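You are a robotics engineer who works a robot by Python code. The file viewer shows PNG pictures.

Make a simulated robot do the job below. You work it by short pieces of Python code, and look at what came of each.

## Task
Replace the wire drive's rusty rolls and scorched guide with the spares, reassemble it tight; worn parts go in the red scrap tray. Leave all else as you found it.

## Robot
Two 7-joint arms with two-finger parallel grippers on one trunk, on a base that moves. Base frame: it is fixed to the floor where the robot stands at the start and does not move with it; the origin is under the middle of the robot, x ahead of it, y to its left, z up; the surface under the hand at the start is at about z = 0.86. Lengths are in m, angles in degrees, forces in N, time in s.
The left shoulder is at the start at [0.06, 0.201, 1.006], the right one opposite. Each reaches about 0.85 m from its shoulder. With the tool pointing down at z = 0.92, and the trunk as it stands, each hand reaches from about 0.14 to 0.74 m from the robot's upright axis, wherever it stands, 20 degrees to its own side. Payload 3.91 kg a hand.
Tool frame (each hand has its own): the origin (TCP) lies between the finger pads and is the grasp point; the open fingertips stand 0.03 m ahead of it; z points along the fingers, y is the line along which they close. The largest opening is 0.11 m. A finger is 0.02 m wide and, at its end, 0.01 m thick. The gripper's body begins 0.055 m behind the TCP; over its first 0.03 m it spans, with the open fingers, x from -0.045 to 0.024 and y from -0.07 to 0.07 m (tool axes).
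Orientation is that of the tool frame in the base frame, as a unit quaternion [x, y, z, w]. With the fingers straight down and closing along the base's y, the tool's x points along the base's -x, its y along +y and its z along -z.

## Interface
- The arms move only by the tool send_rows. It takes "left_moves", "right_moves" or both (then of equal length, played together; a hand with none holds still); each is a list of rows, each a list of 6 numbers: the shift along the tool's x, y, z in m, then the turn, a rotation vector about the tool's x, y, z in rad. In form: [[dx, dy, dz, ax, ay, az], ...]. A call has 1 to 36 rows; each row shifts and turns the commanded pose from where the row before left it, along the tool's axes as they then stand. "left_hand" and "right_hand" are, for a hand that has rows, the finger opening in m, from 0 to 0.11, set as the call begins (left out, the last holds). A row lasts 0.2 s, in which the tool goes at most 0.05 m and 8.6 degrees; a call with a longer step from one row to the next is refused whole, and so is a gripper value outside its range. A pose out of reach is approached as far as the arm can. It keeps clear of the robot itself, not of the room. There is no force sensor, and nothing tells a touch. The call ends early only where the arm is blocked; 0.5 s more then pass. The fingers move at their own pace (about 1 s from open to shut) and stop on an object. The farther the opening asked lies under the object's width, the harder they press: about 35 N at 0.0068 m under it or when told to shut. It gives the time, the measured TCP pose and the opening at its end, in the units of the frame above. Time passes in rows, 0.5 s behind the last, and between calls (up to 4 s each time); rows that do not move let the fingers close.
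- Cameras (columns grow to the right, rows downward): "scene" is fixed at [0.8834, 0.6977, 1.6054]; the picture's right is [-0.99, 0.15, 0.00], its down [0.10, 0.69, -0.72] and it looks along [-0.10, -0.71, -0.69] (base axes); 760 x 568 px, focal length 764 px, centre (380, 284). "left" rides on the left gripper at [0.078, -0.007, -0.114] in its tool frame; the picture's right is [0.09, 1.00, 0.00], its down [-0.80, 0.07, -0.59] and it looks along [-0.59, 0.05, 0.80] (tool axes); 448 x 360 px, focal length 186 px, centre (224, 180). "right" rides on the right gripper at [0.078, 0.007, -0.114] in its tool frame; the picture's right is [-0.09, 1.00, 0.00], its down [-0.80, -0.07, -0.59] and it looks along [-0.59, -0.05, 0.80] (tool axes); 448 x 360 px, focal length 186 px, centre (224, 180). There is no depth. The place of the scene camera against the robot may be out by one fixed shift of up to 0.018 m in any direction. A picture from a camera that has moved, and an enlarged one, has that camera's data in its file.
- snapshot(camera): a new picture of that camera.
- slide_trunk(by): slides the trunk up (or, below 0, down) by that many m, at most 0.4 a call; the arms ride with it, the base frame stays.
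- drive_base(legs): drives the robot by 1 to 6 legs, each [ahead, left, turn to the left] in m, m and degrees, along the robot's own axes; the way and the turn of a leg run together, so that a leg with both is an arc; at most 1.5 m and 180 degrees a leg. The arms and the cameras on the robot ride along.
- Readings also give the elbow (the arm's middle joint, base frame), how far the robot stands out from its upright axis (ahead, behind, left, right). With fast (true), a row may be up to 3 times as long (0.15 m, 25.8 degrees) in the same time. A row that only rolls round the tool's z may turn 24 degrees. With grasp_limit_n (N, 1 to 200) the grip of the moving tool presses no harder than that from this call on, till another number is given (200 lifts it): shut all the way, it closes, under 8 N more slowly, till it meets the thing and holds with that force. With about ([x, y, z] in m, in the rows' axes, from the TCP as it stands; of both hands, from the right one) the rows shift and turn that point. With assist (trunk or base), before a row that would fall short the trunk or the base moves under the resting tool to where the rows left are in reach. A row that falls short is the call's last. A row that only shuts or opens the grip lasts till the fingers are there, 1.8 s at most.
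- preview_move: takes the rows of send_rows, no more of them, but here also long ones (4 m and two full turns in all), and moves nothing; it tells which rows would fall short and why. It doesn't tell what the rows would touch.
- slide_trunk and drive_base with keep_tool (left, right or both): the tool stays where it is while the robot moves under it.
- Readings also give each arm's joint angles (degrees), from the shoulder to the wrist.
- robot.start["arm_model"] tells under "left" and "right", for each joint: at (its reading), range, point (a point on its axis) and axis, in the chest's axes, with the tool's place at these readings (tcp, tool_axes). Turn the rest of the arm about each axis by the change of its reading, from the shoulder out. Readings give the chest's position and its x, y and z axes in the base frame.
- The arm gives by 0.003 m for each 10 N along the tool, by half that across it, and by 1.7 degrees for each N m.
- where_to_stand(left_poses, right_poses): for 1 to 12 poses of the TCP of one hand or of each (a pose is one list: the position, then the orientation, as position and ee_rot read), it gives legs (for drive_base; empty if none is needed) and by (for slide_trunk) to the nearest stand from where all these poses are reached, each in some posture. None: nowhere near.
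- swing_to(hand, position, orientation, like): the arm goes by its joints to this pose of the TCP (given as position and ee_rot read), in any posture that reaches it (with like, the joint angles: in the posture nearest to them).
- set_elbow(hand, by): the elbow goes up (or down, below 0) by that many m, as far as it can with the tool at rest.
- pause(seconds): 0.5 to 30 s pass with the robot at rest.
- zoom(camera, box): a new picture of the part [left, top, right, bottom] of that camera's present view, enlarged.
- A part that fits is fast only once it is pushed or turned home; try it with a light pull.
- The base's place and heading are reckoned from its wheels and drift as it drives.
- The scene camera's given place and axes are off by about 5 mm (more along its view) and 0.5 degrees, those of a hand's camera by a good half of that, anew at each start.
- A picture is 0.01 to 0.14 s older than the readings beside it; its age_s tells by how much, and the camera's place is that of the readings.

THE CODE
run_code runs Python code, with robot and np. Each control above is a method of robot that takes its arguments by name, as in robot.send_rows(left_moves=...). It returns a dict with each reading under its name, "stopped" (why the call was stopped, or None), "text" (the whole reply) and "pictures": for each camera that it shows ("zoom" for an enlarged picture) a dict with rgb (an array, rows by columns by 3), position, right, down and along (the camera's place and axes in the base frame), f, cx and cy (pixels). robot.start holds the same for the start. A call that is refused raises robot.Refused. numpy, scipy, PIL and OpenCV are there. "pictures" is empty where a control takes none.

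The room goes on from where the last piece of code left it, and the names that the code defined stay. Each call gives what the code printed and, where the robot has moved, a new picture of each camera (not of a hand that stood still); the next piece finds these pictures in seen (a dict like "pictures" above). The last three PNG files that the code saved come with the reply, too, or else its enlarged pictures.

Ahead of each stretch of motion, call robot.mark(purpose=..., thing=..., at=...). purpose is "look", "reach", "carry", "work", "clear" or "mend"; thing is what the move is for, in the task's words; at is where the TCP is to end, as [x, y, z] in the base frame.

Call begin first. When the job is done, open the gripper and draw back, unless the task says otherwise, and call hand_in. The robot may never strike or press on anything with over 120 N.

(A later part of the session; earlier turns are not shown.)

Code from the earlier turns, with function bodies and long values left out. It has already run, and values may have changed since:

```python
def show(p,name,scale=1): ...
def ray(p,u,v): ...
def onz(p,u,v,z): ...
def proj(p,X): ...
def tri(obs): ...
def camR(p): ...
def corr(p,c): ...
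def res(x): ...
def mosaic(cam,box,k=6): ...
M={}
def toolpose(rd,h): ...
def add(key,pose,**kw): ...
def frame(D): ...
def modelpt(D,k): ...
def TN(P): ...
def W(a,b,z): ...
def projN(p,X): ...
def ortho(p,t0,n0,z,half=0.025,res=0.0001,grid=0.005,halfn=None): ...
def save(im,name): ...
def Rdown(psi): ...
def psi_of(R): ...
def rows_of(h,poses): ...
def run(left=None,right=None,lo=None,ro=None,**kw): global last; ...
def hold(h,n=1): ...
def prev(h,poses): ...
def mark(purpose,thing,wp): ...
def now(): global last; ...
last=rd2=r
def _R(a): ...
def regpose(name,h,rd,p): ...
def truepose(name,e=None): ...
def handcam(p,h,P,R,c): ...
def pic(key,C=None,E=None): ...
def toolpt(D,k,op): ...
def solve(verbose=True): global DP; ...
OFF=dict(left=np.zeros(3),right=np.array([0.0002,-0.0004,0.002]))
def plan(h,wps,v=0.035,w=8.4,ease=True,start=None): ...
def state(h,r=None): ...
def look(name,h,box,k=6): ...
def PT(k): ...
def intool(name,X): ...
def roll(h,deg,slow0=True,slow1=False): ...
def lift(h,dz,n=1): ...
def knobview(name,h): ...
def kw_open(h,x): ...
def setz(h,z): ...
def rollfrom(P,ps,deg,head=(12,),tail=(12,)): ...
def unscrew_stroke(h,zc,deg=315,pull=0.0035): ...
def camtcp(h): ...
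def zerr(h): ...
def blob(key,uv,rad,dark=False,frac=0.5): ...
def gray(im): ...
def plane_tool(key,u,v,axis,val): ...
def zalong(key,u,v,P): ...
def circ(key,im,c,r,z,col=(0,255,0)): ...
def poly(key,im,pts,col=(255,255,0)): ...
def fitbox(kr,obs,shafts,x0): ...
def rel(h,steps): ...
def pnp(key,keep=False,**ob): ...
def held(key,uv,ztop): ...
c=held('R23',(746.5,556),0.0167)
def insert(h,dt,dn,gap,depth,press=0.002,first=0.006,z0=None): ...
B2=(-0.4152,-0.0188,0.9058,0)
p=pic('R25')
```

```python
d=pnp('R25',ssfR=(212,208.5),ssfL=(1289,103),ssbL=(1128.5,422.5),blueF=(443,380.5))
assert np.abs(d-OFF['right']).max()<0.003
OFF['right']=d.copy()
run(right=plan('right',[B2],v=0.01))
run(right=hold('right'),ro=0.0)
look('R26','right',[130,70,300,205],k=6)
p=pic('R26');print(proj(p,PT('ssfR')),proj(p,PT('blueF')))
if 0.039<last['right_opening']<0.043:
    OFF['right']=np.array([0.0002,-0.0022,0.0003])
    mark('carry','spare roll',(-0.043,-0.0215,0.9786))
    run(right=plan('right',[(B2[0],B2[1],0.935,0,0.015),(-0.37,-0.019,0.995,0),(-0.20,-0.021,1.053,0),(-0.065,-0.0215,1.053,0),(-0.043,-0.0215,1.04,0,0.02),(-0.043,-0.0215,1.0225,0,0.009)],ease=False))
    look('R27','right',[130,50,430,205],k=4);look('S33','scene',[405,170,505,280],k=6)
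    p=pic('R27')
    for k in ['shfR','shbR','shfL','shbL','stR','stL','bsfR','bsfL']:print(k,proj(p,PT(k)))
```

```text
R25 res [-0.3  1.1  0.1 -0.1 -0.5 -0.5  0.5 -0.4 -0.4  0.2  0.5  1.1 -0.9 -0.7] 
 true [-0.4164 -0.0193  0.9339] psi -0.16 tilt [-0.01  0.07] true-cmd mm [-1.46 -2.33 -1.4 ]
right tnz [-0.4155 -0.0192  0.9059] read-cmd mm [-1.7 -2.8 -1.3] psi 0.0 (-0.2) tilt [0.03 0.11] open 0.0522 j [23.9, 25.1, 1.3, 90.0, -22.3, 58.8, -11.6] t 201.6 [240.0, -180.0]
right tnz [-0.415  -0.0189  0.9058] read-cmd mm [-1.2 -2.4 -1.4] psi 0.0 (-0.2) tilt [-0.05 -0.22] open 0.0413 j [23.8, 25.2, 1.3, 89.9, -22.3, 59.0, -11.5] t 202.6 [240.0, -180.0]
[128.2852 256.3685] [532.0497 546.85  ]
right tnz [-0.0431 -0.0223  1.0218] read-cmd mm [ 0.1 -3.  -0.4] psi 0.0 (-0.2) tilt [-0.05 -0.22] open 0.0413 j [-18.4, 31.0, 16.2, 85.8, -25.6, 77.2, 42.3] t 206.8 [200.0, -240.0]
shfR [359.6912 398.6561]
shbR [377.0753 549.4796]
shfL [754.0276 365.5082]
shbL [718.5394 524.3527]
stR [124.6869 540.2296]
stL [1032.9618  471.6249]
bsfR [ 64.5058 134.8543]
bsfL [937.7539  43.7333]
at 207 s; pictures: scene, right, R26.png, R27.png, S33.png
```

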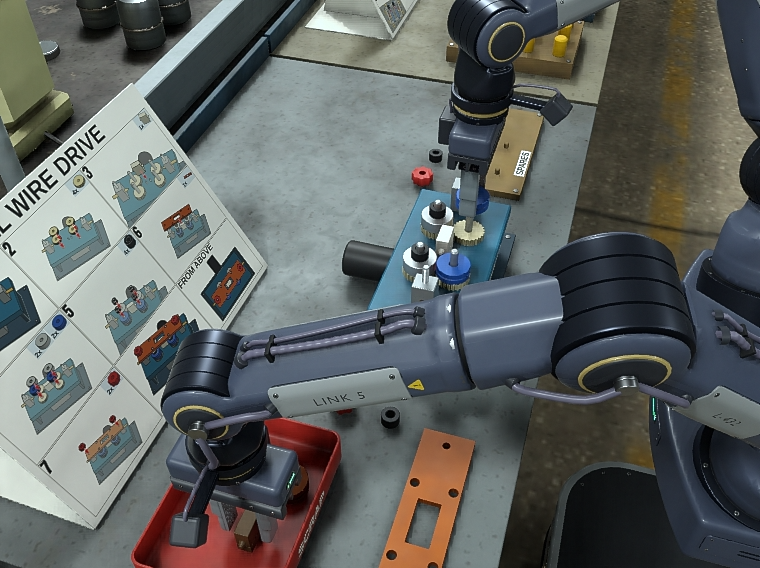

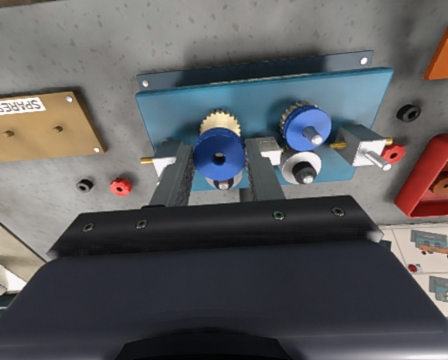

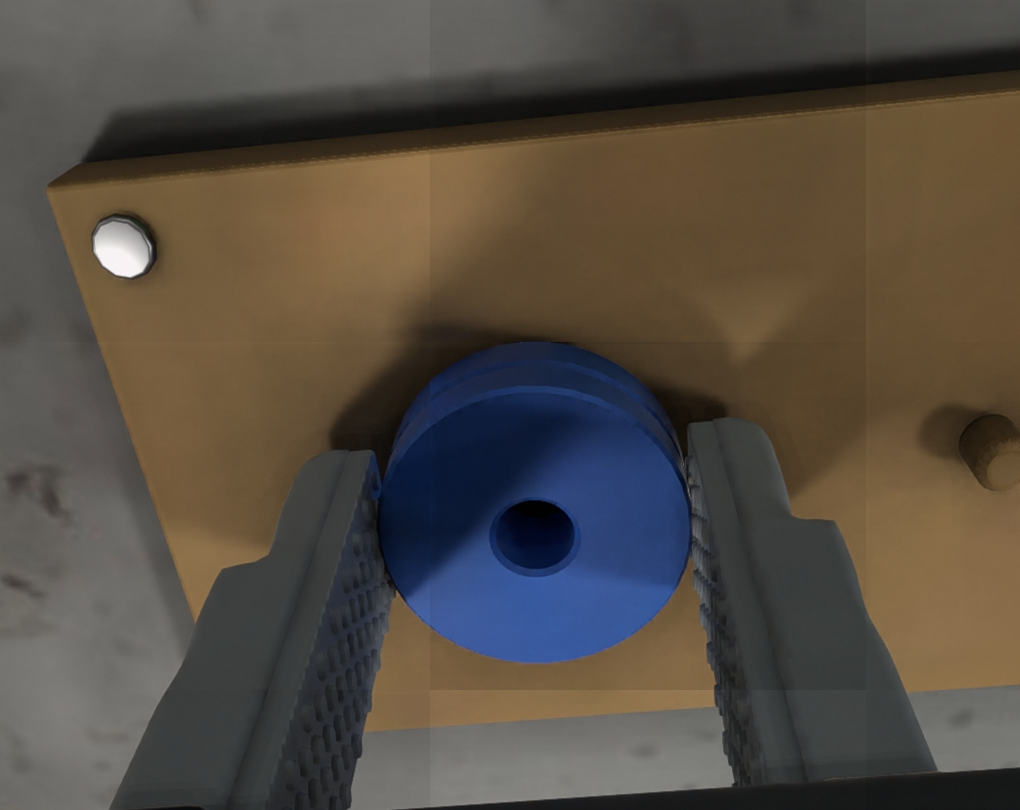

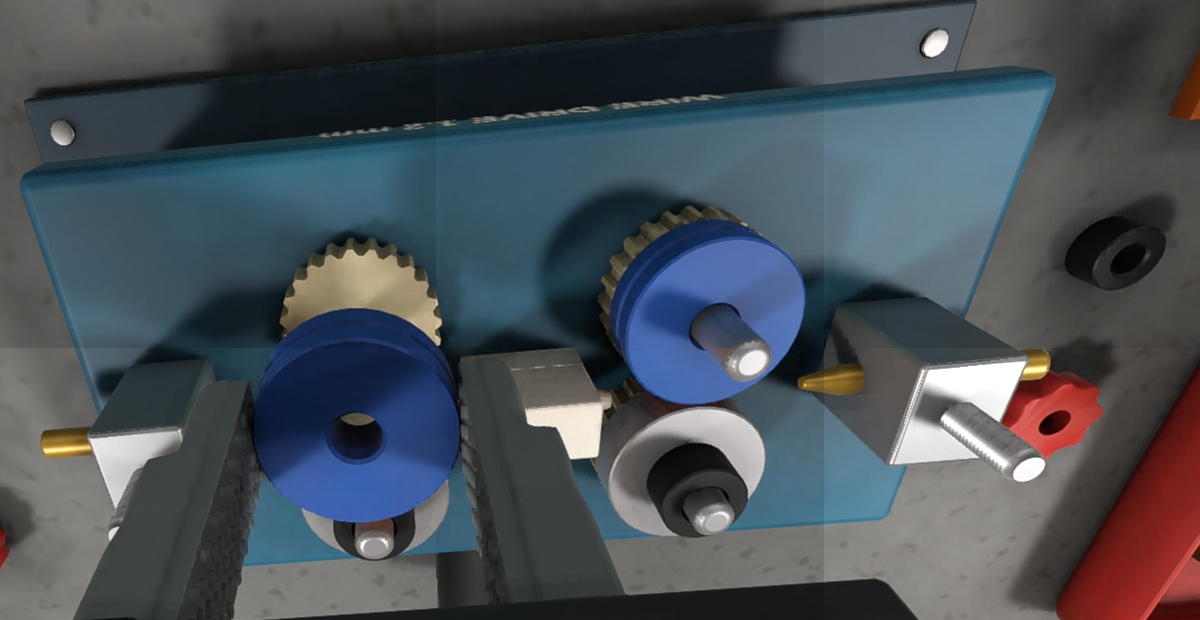

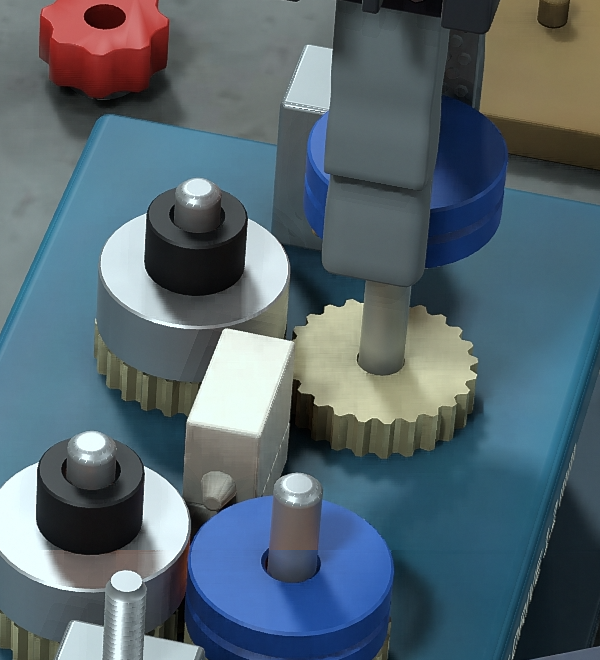

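```python
pnp('R26',ssfR=(123,246),blueF=(535,537));zt=intool('R26',PT('blueF'));print(zt)
d=pnp('R27',shbR=(374,545),shfL=(752,360.5),shbL=(715,518),stL=(1029.5,468),bsfR=(62.5,132),bsfL=(935,42.5))
c=held('R27',(356,438),zt[2])
im=M['S33']['rgb'].copy();circ('S33',im,c,0.021,c[2]-0.0005);circ('S33',im,c,0.021,c[2]-0.0148,(255,255,0));save(im[60:320,280:540].repeat(2,0).repeat(2,1),'o.png')
```

```text
R26 res [ 1.5 -0.9 -1.7  1.2  0.3 -0.4 -0.7  1.6 -1.2 -0.7] 
 true [-0.4151 -0.0179  0.9051] psi -0.20 tilt [ 0.04 -0.15] true-cmd mm [-1.4  -1.47 -2.14]
[ 0.001  -0.0002  0.017 ]
R27 res [ 0.6  0.3 -0.9  0.4  0.6  1.9 -0.3 -0.9  0.4 -0.2  0.1 -1.1  0.3  0.1
  0.6  1.2  0.1  1. ] 
 true [-0.0426 -0.0217  1.0219] psi -0.11 tilt [-0.03 -0.26] true-cmd mm [ 0.6  -2.39 -0.34]
in tool [ 0.0012 -0.0001  0.017 ] top centre [-0.0427 -0.023   1.0048]
at 207 s; pictures: o.png
```

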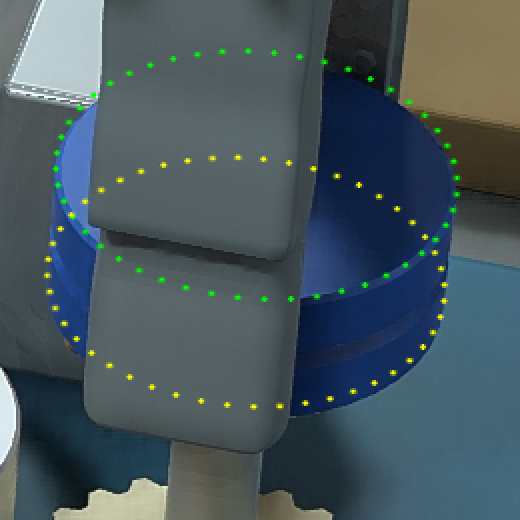

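```python
ok=insert('right',-0.0003,0.0015,0.0065,0.0369,z0=-0.0003)
look('S34','scene',[405,170,505,280],k=6);look('R28','right',[150,90,300,205],k=5);
```

```text
right tnz [-0.0441 -0.0214  1.0099] read-cmd mm [-0.6 -3.6  0.2] psi 0.0 (-0.2) tilt [ 0.09 -0.14] open 0.0413 j [-17.9, 31.7, 15.8, 87.1, -25.9, 75.1, 42.4] t 208.5 [200.0, -240.0]
held up by 0.3 mm
right tnz [-0.0447 -0.0209  0.9786] read-cmd mm [-1.2 -3.1  1.8] psi 0.0 (-0.2) tilt [-0.03 -0.11] open 0.0413 j [-17.2, 33.5, 14.9, 90.2, -26.9, 70.2, 43.1] t 210.0 [200.0, -240.0]
pressed by 2.5 mm
at 210 s; pictures: scene, right, S34.png, R28.png
```

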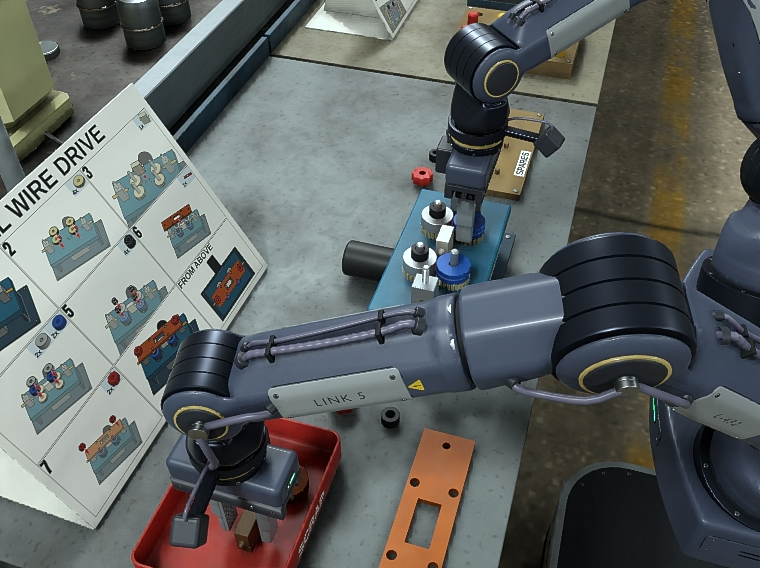

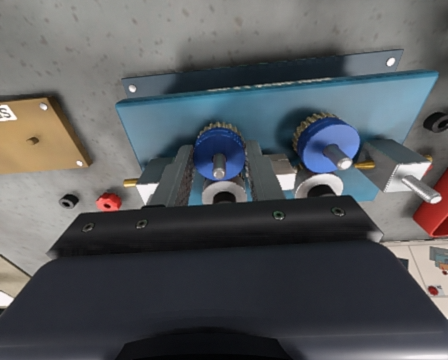

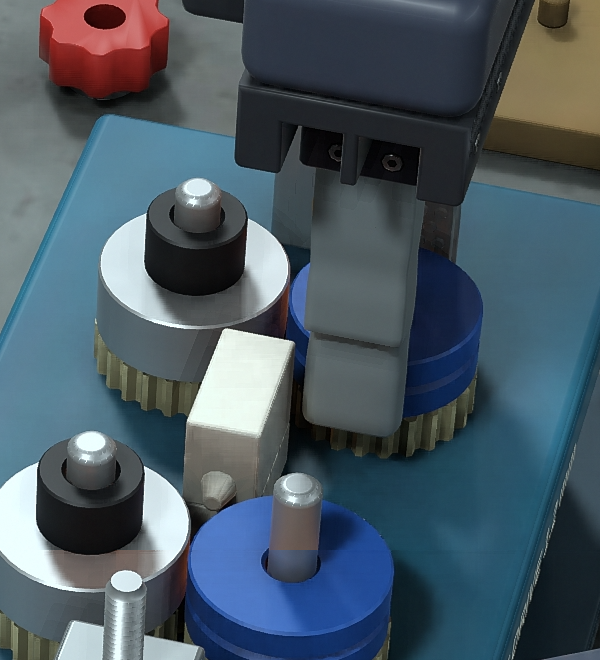

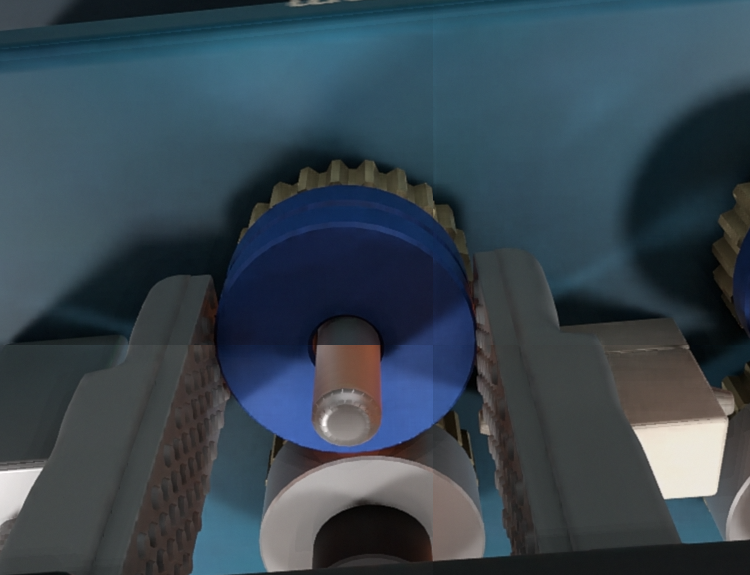

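```python
look('S35','scene',[400,135,460,200],k=6);look('S36','scene',[320,380,490,568],k=5)
save(np.hstack([ortho(pic('S35'),-0.30,0.085,0.8745,0.02),ortho(pic('S36'),0.22,0.005,0.8745,0.02),ortho(pic('S35'),-0.23,0.09,0.880,0.02)]),'o.png')
```

```text
at 210 s; pictures: S35.png, S36.png, o.png
```

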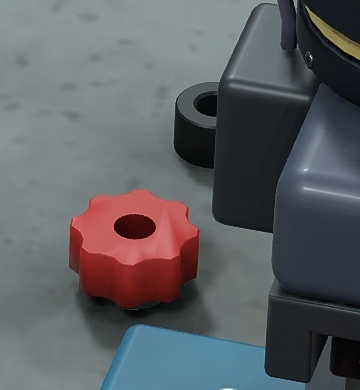

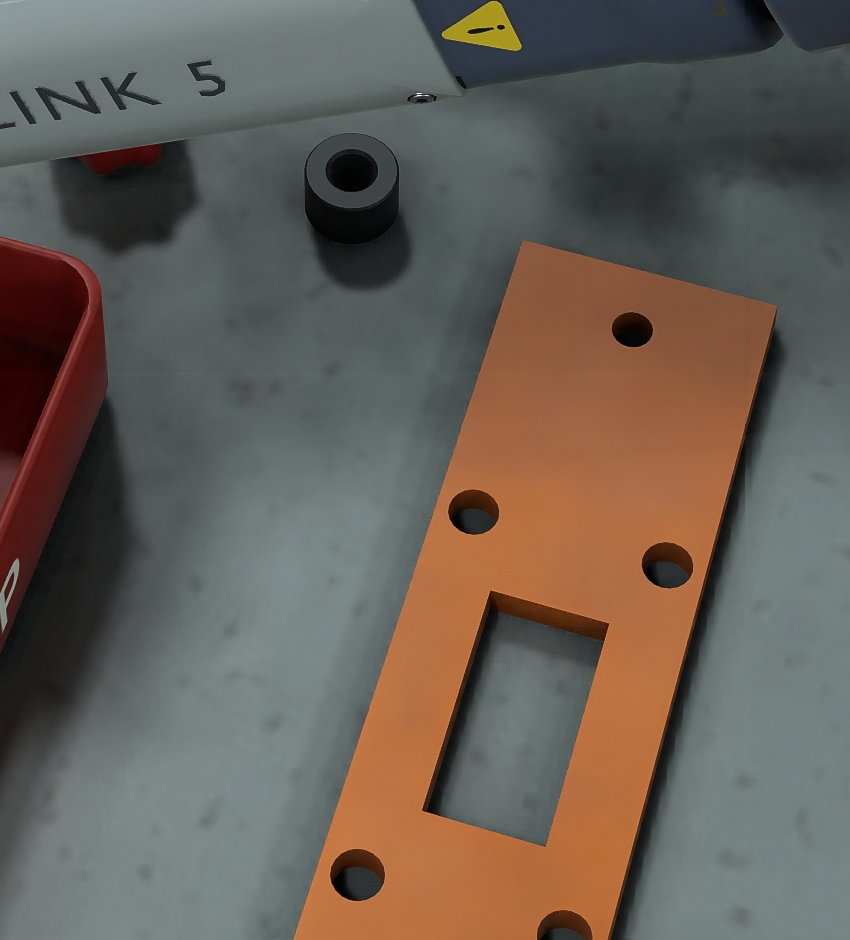

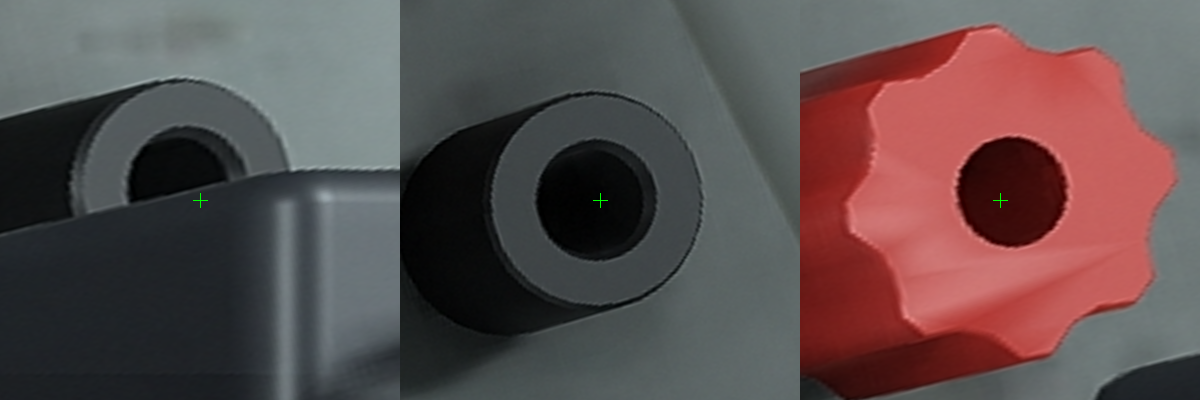

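```python
mark('clear','spare roll',(-0.043,-0.0215,1.04))
run(right=hold('right'),ro=0.052)
SR=(-0.2993,0.086,0.8925,0);SL=(0.2203,0.005,0.8925,0)
OFF['right']=np.array([-0.0008,-0.0022,-0.001]);OFF['left']=np.array([0.0,-0.0012,0.003])
R_=plan('right',[(-0.043,-0.0205,1.02,0,0.016),(-0.06,-0.015,1.048,0),(-0.19,0.04,1.05,0),(-0.275,0.076,1.0,0),(SR[0],SR[1],0.95,0),(SR[0],SR[1],0.915,0,0.02),SR+(0.008,)],ease=False)
L_=plan('left',[(0.40,0.10,0.955,-90,0.015),(0.36,0.08,0.975,-66),(0.25,0.02,0.97,-8),(SL[0],SL[1],0.945,0),(SL[0],SL[1],0.915,0,0.02),SL+(0.008,)],ease=False)
mark('reach','spacers',SL)
run(left=L_[:3],right=R_[:3]);run(left=L_[3:],right=R_[3:],lo=0.038,ro=0.036)
look('R29','right',[170,20,340,205],k=5);look('L16','left',[80,20,290,205],k=5)
print(proj(pic('R29'),PT('ssbL')),proj(pic('L16'),PT('bsfL')))
```

```text
right tnz [-0.045  -0.0186  0.9771] read-cmd mm [-1.5 -0.8  0.3] psi 0.0 (-0.2) tilt [-0.05 -0.22] open 0.0522 j [-17.1, 33.6, 14.8, 90.3, -27.0, 70.1, 43.1] t 210.8 [200.0, -240.0]
left tnz [0.3981 0.0977 0.9542] read-cmd mm [-1.9 -3.5  2.2] psi -90.0 (+0.3) tilt [ 0.22 -0.13] open 0.0341 j [10.1, 41.3, -7.7, 56.9, -14.8, 76.8, -103.2] t 211.8 [80.0, -300.0]
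right tnz [-0.0423 -0.0227  1.0221] read-cmd mm [-0.1 -4.4  1.1] psi 0.0 (-0.2) tilt [-0.03 -0.11] open 0.0522 j [-18.7, 31.0, 15.6, 85.8, -25.3, 77.0, 42.1] t 211.8 [200.0, -240.0]
left tnz [0.2194 0.0029 0.8899] read-cmd mm [-0.9 -3.3  0.4] psi 0.0 (+0.2) tilt [ 0.09 -0.14] open 0.0377 j [-19.5, 33.9, -23.9, 97.4, -9.2, 51.2, 4.9] t 216.4 [200.0, -220.0]
right tnz [-0.2984  0.0848  0.8928] read-cmd mm [ 0.1 -3.4 -0.7] psi 0.0 (-0.1) tilt [-0.03 -0.11] open 0.0365 j [11.9, 40.9, 8.0, 74.6, -28.0, 65.3, 6.6] t 216.4 [210.0, -190.0]
[703.9126 141.0831] [ 53.0531 129.5   ]
at 216 s; pictures: scene, right, left, R29.png, L16.png
```

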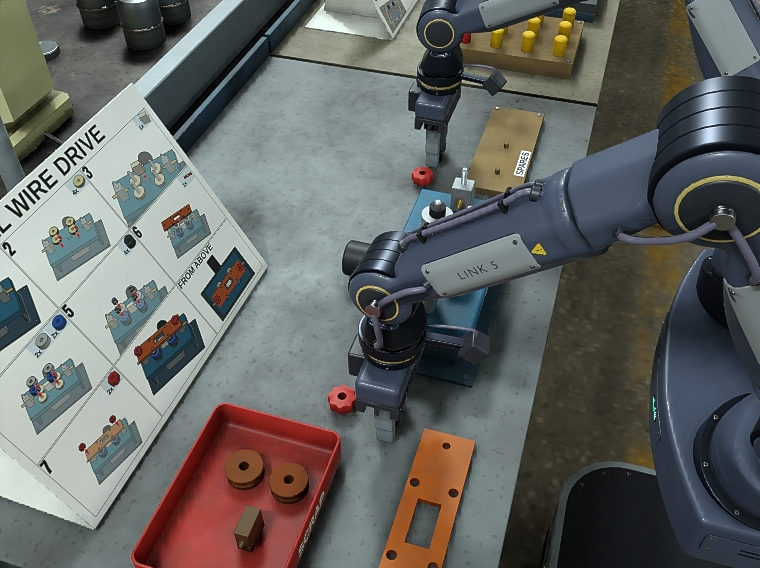

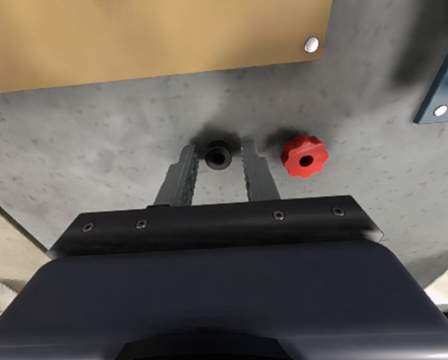

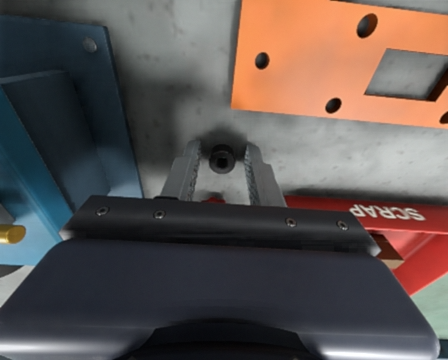

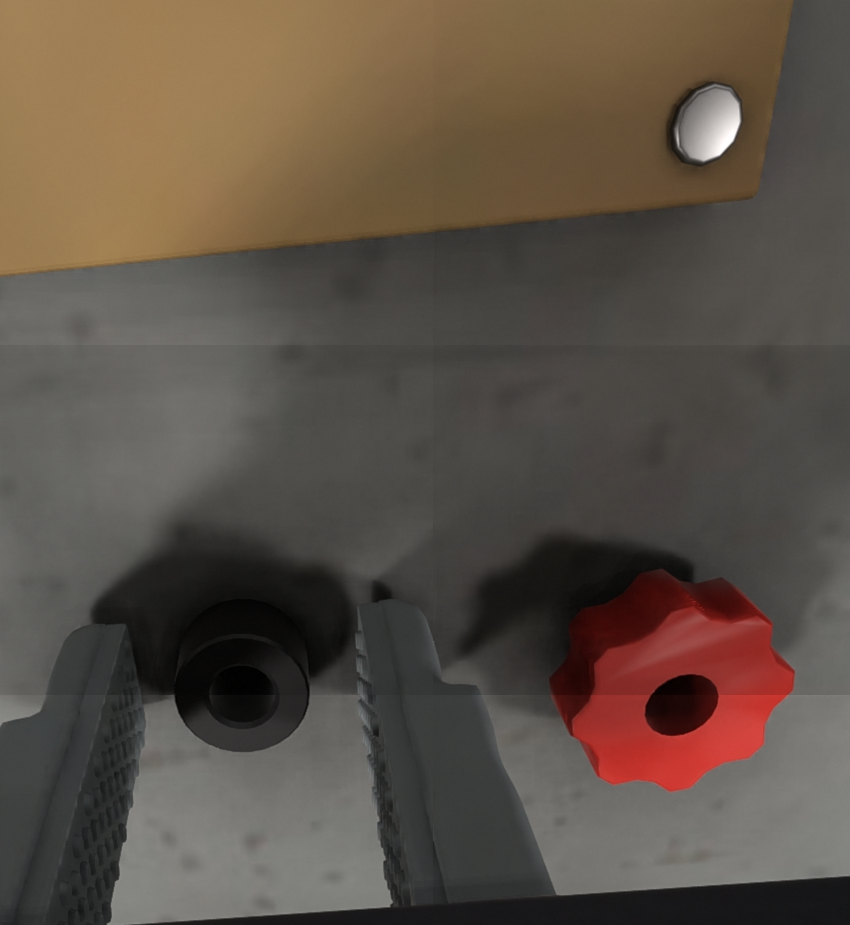

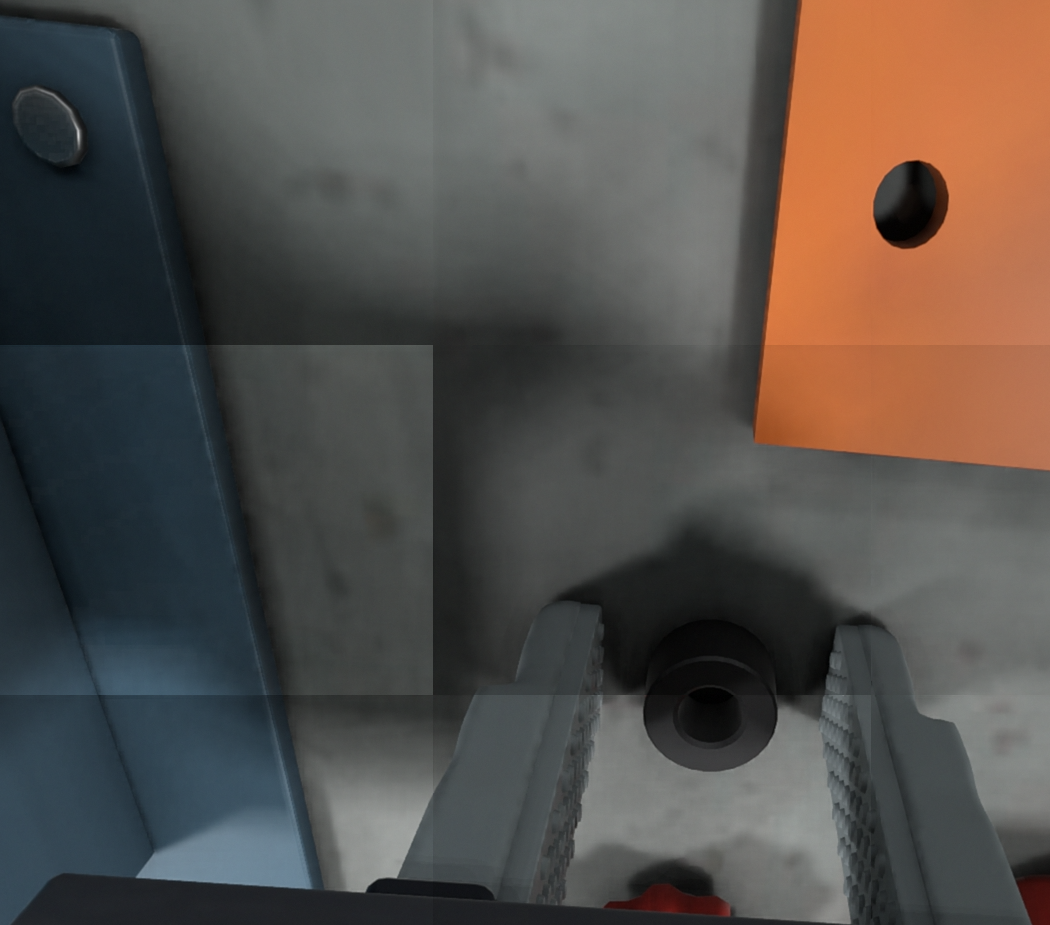

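```python
pnp('R29',ssbL=(708,123.5));pnp('L16',bsfL=(47,126))
for key,uv in(('R29',(242.5,696)),('L16',(709,717))):
    P=onz(pic(key),*uv,0.8745);print(key,TN(P),intool(key,P))
print(TN(onz(pic('R29'),681.5,705,0.8801)))
```

```text
R29 res [-0.   0.3 -0.  -0.1 -0.2  1.7 -1.1 -0. ] 
 true [-0.2987  0.0865  0.8932] psi -0.03 tilt [-0.02 -0.05] true-cmd mm [-0.19 -1.7  -0.26]
L16 res [ 0.1  0.   0.  -0.1 -0.   0.6  0.3 -0.3] 
 true [0.2202 0.0031 0.8897] psi 0.10 tilt [ 0.11 -0.05] true-cmd mm [-0.13 -3.08  0.22]
R29 [-0.2993  0.0859  0.8745] [ 0.0005 -0.0006  0.0187]
L16 [0.2194 0.0046 0.8745] [-0.0015 -0.0008  0.0152]
[-0.2315  0.0905  0.8801]
at 216 s; pictures: none, as the robot has not moved
```

```python
run(left=rel('left',[(0,0.0015,0.003)]))
run(left=hold('left'),right=hold('right'),lo=0.0,ro=0.0)
look('R30','right',[170,20,340,205],k=5);look('L17','left',[80,20,290,205],k=5)
if 0.019<last['left_opening']<0.023 and 0.019<last['right_opening']<0.023:
    OFF['left']=np.array([-0.0003,-0.0018,0.002]);OFF['right']=np.array([0,-0.0022,0])
    L_=plan('left',[(SL[0],SL[1],0.93,0,0.018),(0.205,0,1.01,0),(0.165,-0.01,1.05,0),(0.065,-0.0215,1.05,0),(0.043,-0.0215,1.038,0,0.02),(0.043,-0.0215,1.0215,0,0.009)],ease=False)
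    R_=plan('right',[(SR[0],SR[1],0.93,0,0.018),(-0.275,0.065,1.0,0),(-0.21,0.02,1.05,0)])
    mark('carry','left spacer',(0.043,-0.0215,0.9925))
    run(left=L_,right=R_)
    look('L18','left',[70,50,330,205],k=5);look('S37','scene',[405,200,495,310],k=6)
    p=pic('L18')
    for k in ['shfR','shbR','shfL','shbL','stR','stL','bsfR','bsfL']:print(k,proj(p,PT(k)))
```

```text
left tnz [0.22   0.0042 0.8937] read-cmd mm [-0.3 -3.5  1.2] psi 0.0 (+0.2) tilt [0.14 0.09] open 0.0377 j [-19.6, 33.7, -23.9, 96.8, -9.2, 52.0, 4.9] t 217.1 [200.0, -220.0]
left tnz [0.2198 0.0034 0.8939] read-cmd mm [-0.5 -4.3  1.4] psi 0.0 (+0.2) tilt [ 0.11 -0.03] open 0.0209 j [-19.6, 33.7, -23.9, 96.8, -9.2, 51.9, 4.9] t 217.8 [200.0, -220.0]
right tnz [-0.2996  0.0859  0.8925] read-cmd mm [-1.1 -2.3 -1. ] psi 0.0 (-0.1) tilt [-0.03 -0.11] open 0.0206 j [12.0, 40.9, 8.0, 74.5, -27.9, 65.4, 6.5] t 217.8 [210.0, -190.0]
left tnz [ 0.0421 -0.0223  1.0208] read-cmd mm [-1.2 -2.6  1.3] psi 0.0 (+0.2) tilt [ 0.22 -0.05] open 0.0209 j [-43.1, 32.5, -19.4, 85.1, -8.2, 73.0, 28.5] t 221.7 [220.0, -190.0]
right tnz [-0.2129  0.0193  1.0492] read-cmd mm [-2.9 -2.9 -0.8] psi 0.0 (-0.1) tilt [-0.03 -0.11] open 0.0206 j [-1.6, 23.9, 11.5, 79.5, -24.4, 82.2, 17.3] t 221.7 [220.0, -200.0]
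shfR [280.3791 459.9576]
shbR [327.7043 655.4265]
shfL [769.3435 499.2707]
shbL [750.9091 684.8617]
stR [-64.4054 592.8187]
stL [1060.1325  673.2337]
bsfR [51.1351 55.4158]
bsfL [1141.0861  166.5002]
at 222 s; pictures: scene, right, left, L17.png, L18.png, S37.png
```

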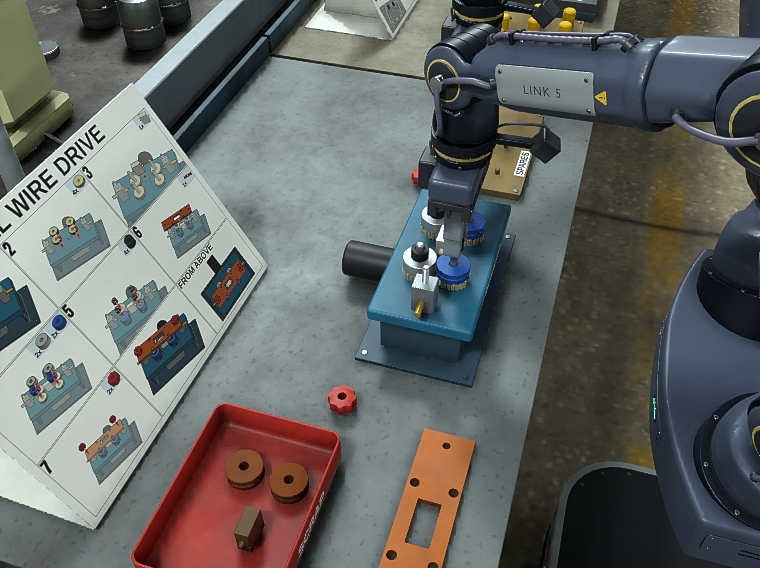

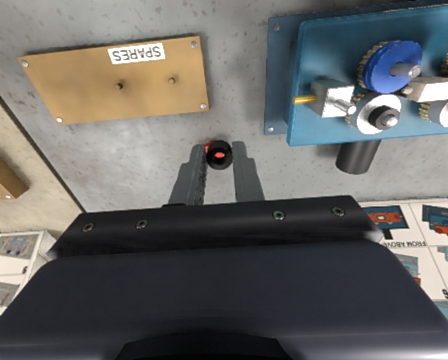

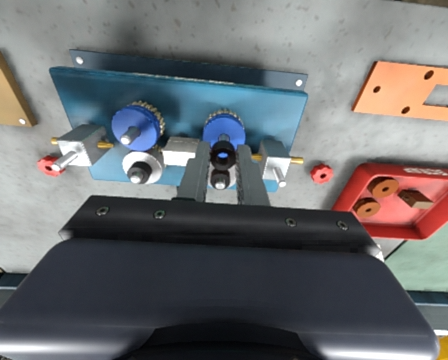

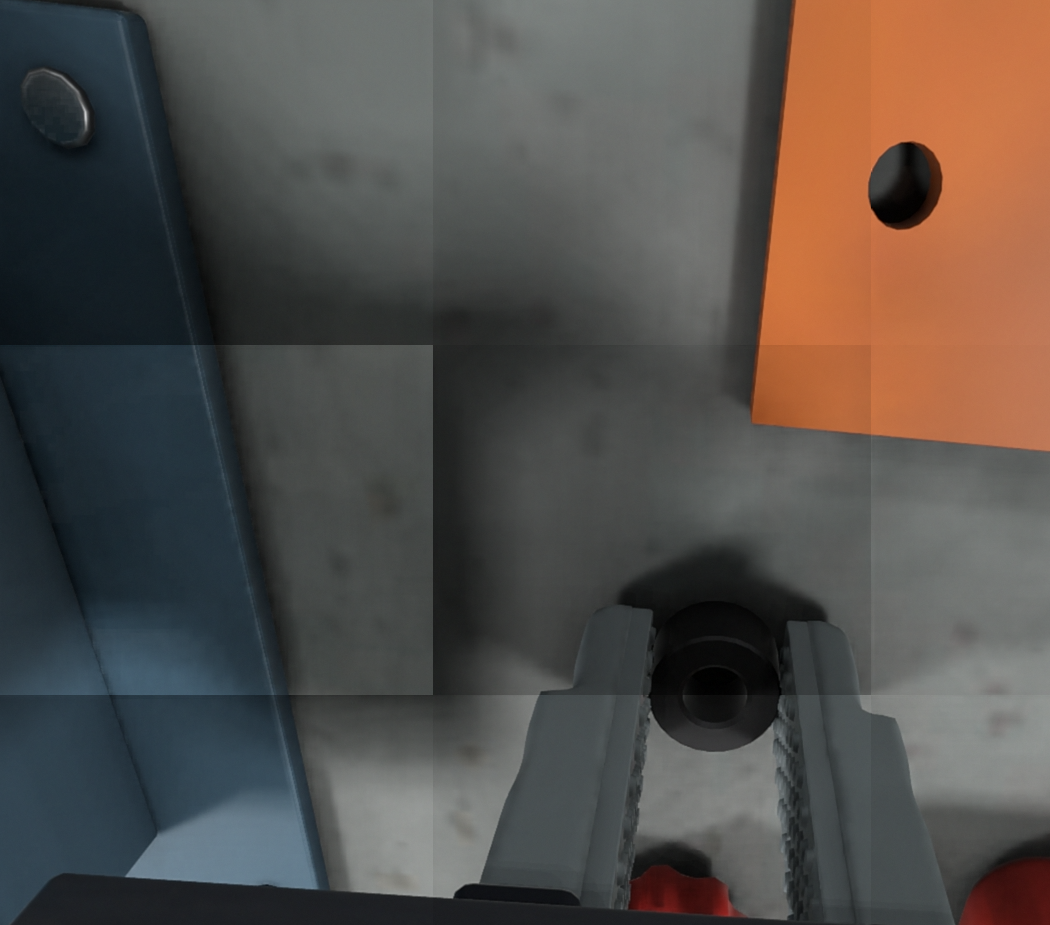

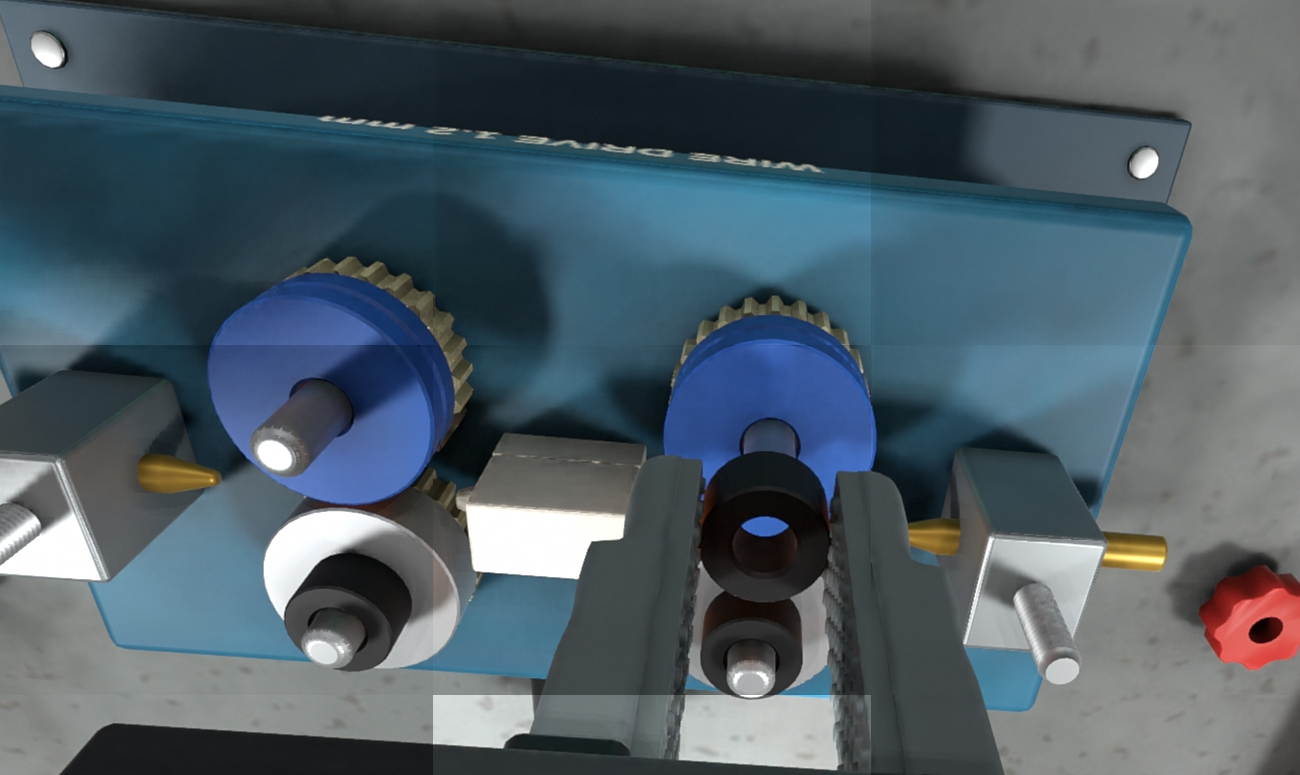

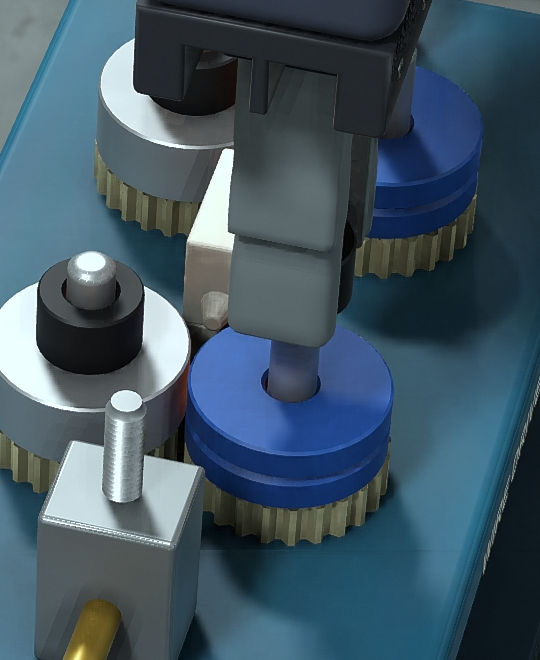

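```python
pnp('L17',bsfL=(56,107));P=onz(pic('L17'),714.5,695,0.8745);zt=intool('L17',P);print(zt)
d=pnp('L18',shfR=(275.5,455),shbR=(323.5,650.5),shbL=(751,681),stL=(1062.5,670),bsfR=(47.5,49.5),bsfL=(1143.5,162.5))
c=held('L18',(764.5,546),zt[2])
im=M['S37']['rgb'].copy();circ('S37',im,c,0.011,c[2]-0.0005);circ('S37',im,c,0.011,c[2]-0.0145,(255,255,0));save(im[160:420,200:420].repeat(2,0).repeat(2,1),'o.png')
```

```text
L17 res [ 0.   0.2  0.  -0.1  0.1  1.3 -0.2 -0.1] 
 true [0.2208 0.0048 0.8937] psi 0.14 tilt [ 0.12 -0.01] true-cmd mm [ 0.49 -2.91  1.2 ]
[ 0.0003 -0.0001  0.0192]
L18 res [ 0.7 -0.5  0.8  1.2 -0.5  0.7 -0.6 -0.1 -0.1 -0.3 -0.5 -0.7 -0.2  0.3
  0.3  1.5 -0.5 -0.7] 
 true [ 0.0423 -0.0211  1.0196] psi 0.11 tilt [ 0.18 -0.07] true-cmd mm [-1.03 -1.35  0.14]
in tool [ 0.0002 -0.      0.0192] top centre [ 0.0423 -0.0212  1.0004]
at 222 s; pictures: o.png
```

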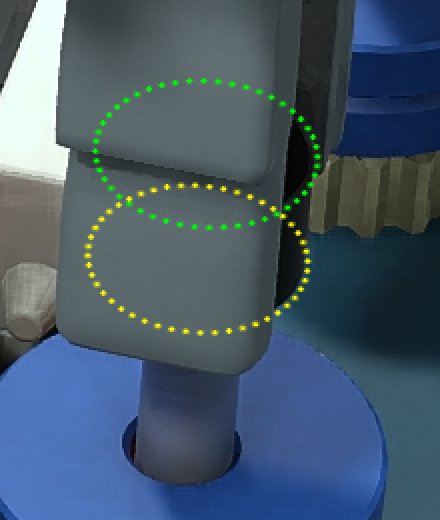

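```python
ok=insert('left',0.0007,-0.0003,0.0035,0.0216,press=0.001,z0=0.0006)
look('L19','left',[150,90,300,205],k=5);
```

```text
left tnz [ 0.0429 -0.022   1.011 ] read-cmd mm [-1.1 -2.   1. ] psi 0.0 (+0.2) tilt [ 0.11 -0.03] open 0.0209 j [-42.8, 32.7, -19.4, 86.4, -8.3, 71.4, 28.6] t 223.2 [220.0, -190.0]
held up by 0.3 mm
left tnz [ 0.0432 -0.0233  0.9952] read-cmd mm [-0.8 -3.3  1.8] psi 0.0 (+0.2) tilt [0.14 0.09] open 0.0209 j [-42.3, 33.5, -19.3, 88.2, -8.2, 68.6, 28.5] t 224.1 [220.0, -200.0]
pressed by 1.0 mm
at 224 s; pictures: scene, left, L19.png
```

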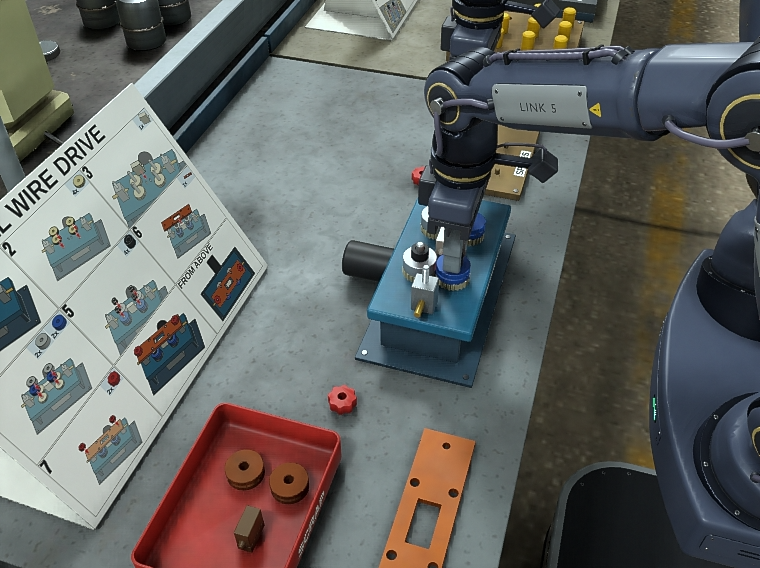

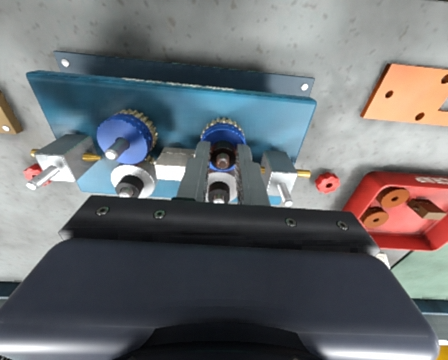

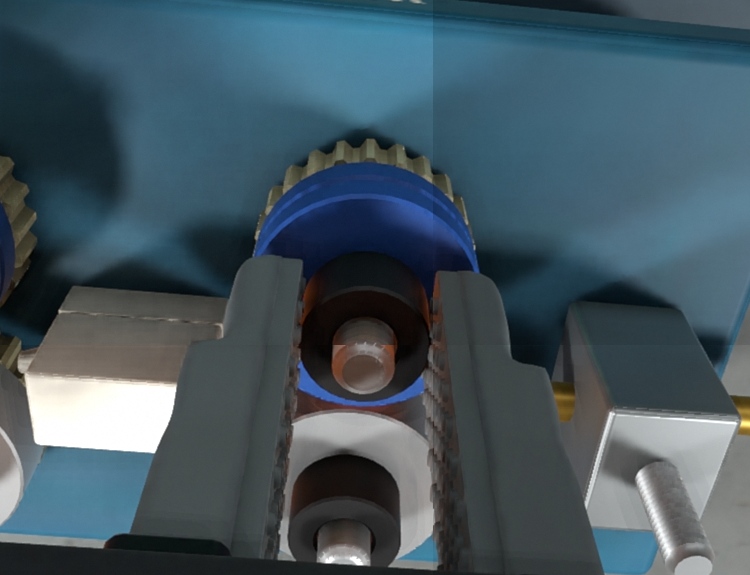

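```python
wc=np.array([TN(onz(pic('S36'),*uv,0.8677)) for uv in[(490,591),(609,624),(423,810),(546,847)]]);print(wc,wc.mean(0),TN(onz(pic('S36'),632,329.5,0.8677)))
pc=wc.mean(0);hR=TN(onz(pic('S36'),632,329.5,0.8677));pyaw=np.degrees(np.arctan2(-(pc[1]-hR[1]),pc[0]-hR[0]));print(pyaw)
assert np.hypot(pc[0]-0.335,pc[1]+0.065)<0.005 and abs(pyaw)<2
PL=(pc[0],pc[1],0.8905,90+pyaw)
mark('clear','left spacer',(0.043,-0.0215,1.04))
run(left=hold('left'),lo=0.034)
OFF['left']=np.array([0.0005,-0.002,0.0018]);OFF['right']=np.array([0.0,-0.0025,-0.0002])
L_=plan('left',[(0.043,-0.0215,1.025,0,0.016),(0.06,-0.023,1.048,0),(0.21,-0.045,1.05,40),(0.31,-0.062,0.99,73),(PL[0],PL[1],0.915,PL[3],0.025)])
R_=hold('right',4)+plan('right',[(-0.07,-0.016,1.05,0,0.028),(-0.043,-0.021,1.038,0,0.02),(-0.043,-0.021,1.0215,0,0.009)],ease=False)
mark('carry','right spacer',(-0.043,-0.0215,0.9935))
run(left=L_[:3],right=R_[:3]);run(left=L_[3:],right=R_[3:],lo=0.076)
look('R31','right',[130,50,430,205],k=4);look('S38','scene',[405,170,505,280],k=6);look('L20','left',[140,0,320,205],k=5)
p=pic('R31')
for k in ['shfR','shbR','shfL','shbL','stR','stL','bsfR','bsfL']:print(k,proj(p,PT(k)))
```

```text
[[ 0.3107 -0.0536  0.8677]
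 [ 0.3107 -0.0797  0.8677]
 [ 0.3625 -0.0539  0.8677]
 [ 0.3626 -0.0799  0.8677]] [ 0.3366 -0.0668  0.8677] [ 0.2384 -0.0666  0.8677]
0.1165969436284333
left tnz [ 0.0423 -0.0228  0.9945] read-cmd mm [-1.7 -2.8  1.1] psi 0.0 (+0.2) tilt [ 0.22 -0.05] open 0.0338 j [-42.3, 33.6, -19.3, 88.3, -8.2, 68.6, 28.5] t 224.8 [220.0, -200.0]
left tnz [ 0.0574 -0.0226  1.0496] read-cmd mm [-2.1 -1.6  3.4] psi 0.0 (+0.2) tilt [0.14 0.09] open 0.0338 j [-42.6, 29.7, -19.4, 82.9, -9.0, 77.7, 27.2] t 225.9 [220.0, -200.0]
right tnz [-0.2127  0.0192  1.0493] read-cmd mm [-2.7 -3.  -0.7] psi 0.0 (-0.1) tilt [-0.03 -0.11] open 0.0206 j [-1.6, 23.9, 11.5, 79.5, -24.4, 82.2, 17.3] t 225.9 [220.0, -200.0]
left tnz [ 0.3349 -0.0693  0.9155] read-cmd mm [-1.2 -4.5  2.3] psi 90.1 (+0.2) tilt [-0.04 -0.16] open 0.0756 j [-24.0, 22.5, -46.9, 106.1, -3.4, 51.2, 72.3] t 229.8 [260.0, -150.0]
right tnz [-0.0448 -0.0193  1.0224] read-cmd mm [-1.8 -0.8  0.7] psi 0.0 (-0.1) tilt [-0.03 -0.11] open 0.0206 j [-18.0, 31.4, 16.6, 85.2, -25.9, 77.5, 42.2] t 229.8 [140.0, -240.0]
shfR [362.8608 384.9107]
shbR [379.6329 537.7746]
shfL [758.4482 351.648 ]
shbL [721.8522 512.5126]
stR [126.8884 526.9866]
stL [1037.5959  457.9448]
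bsfR [ 65.154  123.2401]
bsfL [941.3733  32.4894]
at 230 s; pictures: scene, right, left, R31.png, S38.png, L20.png
```

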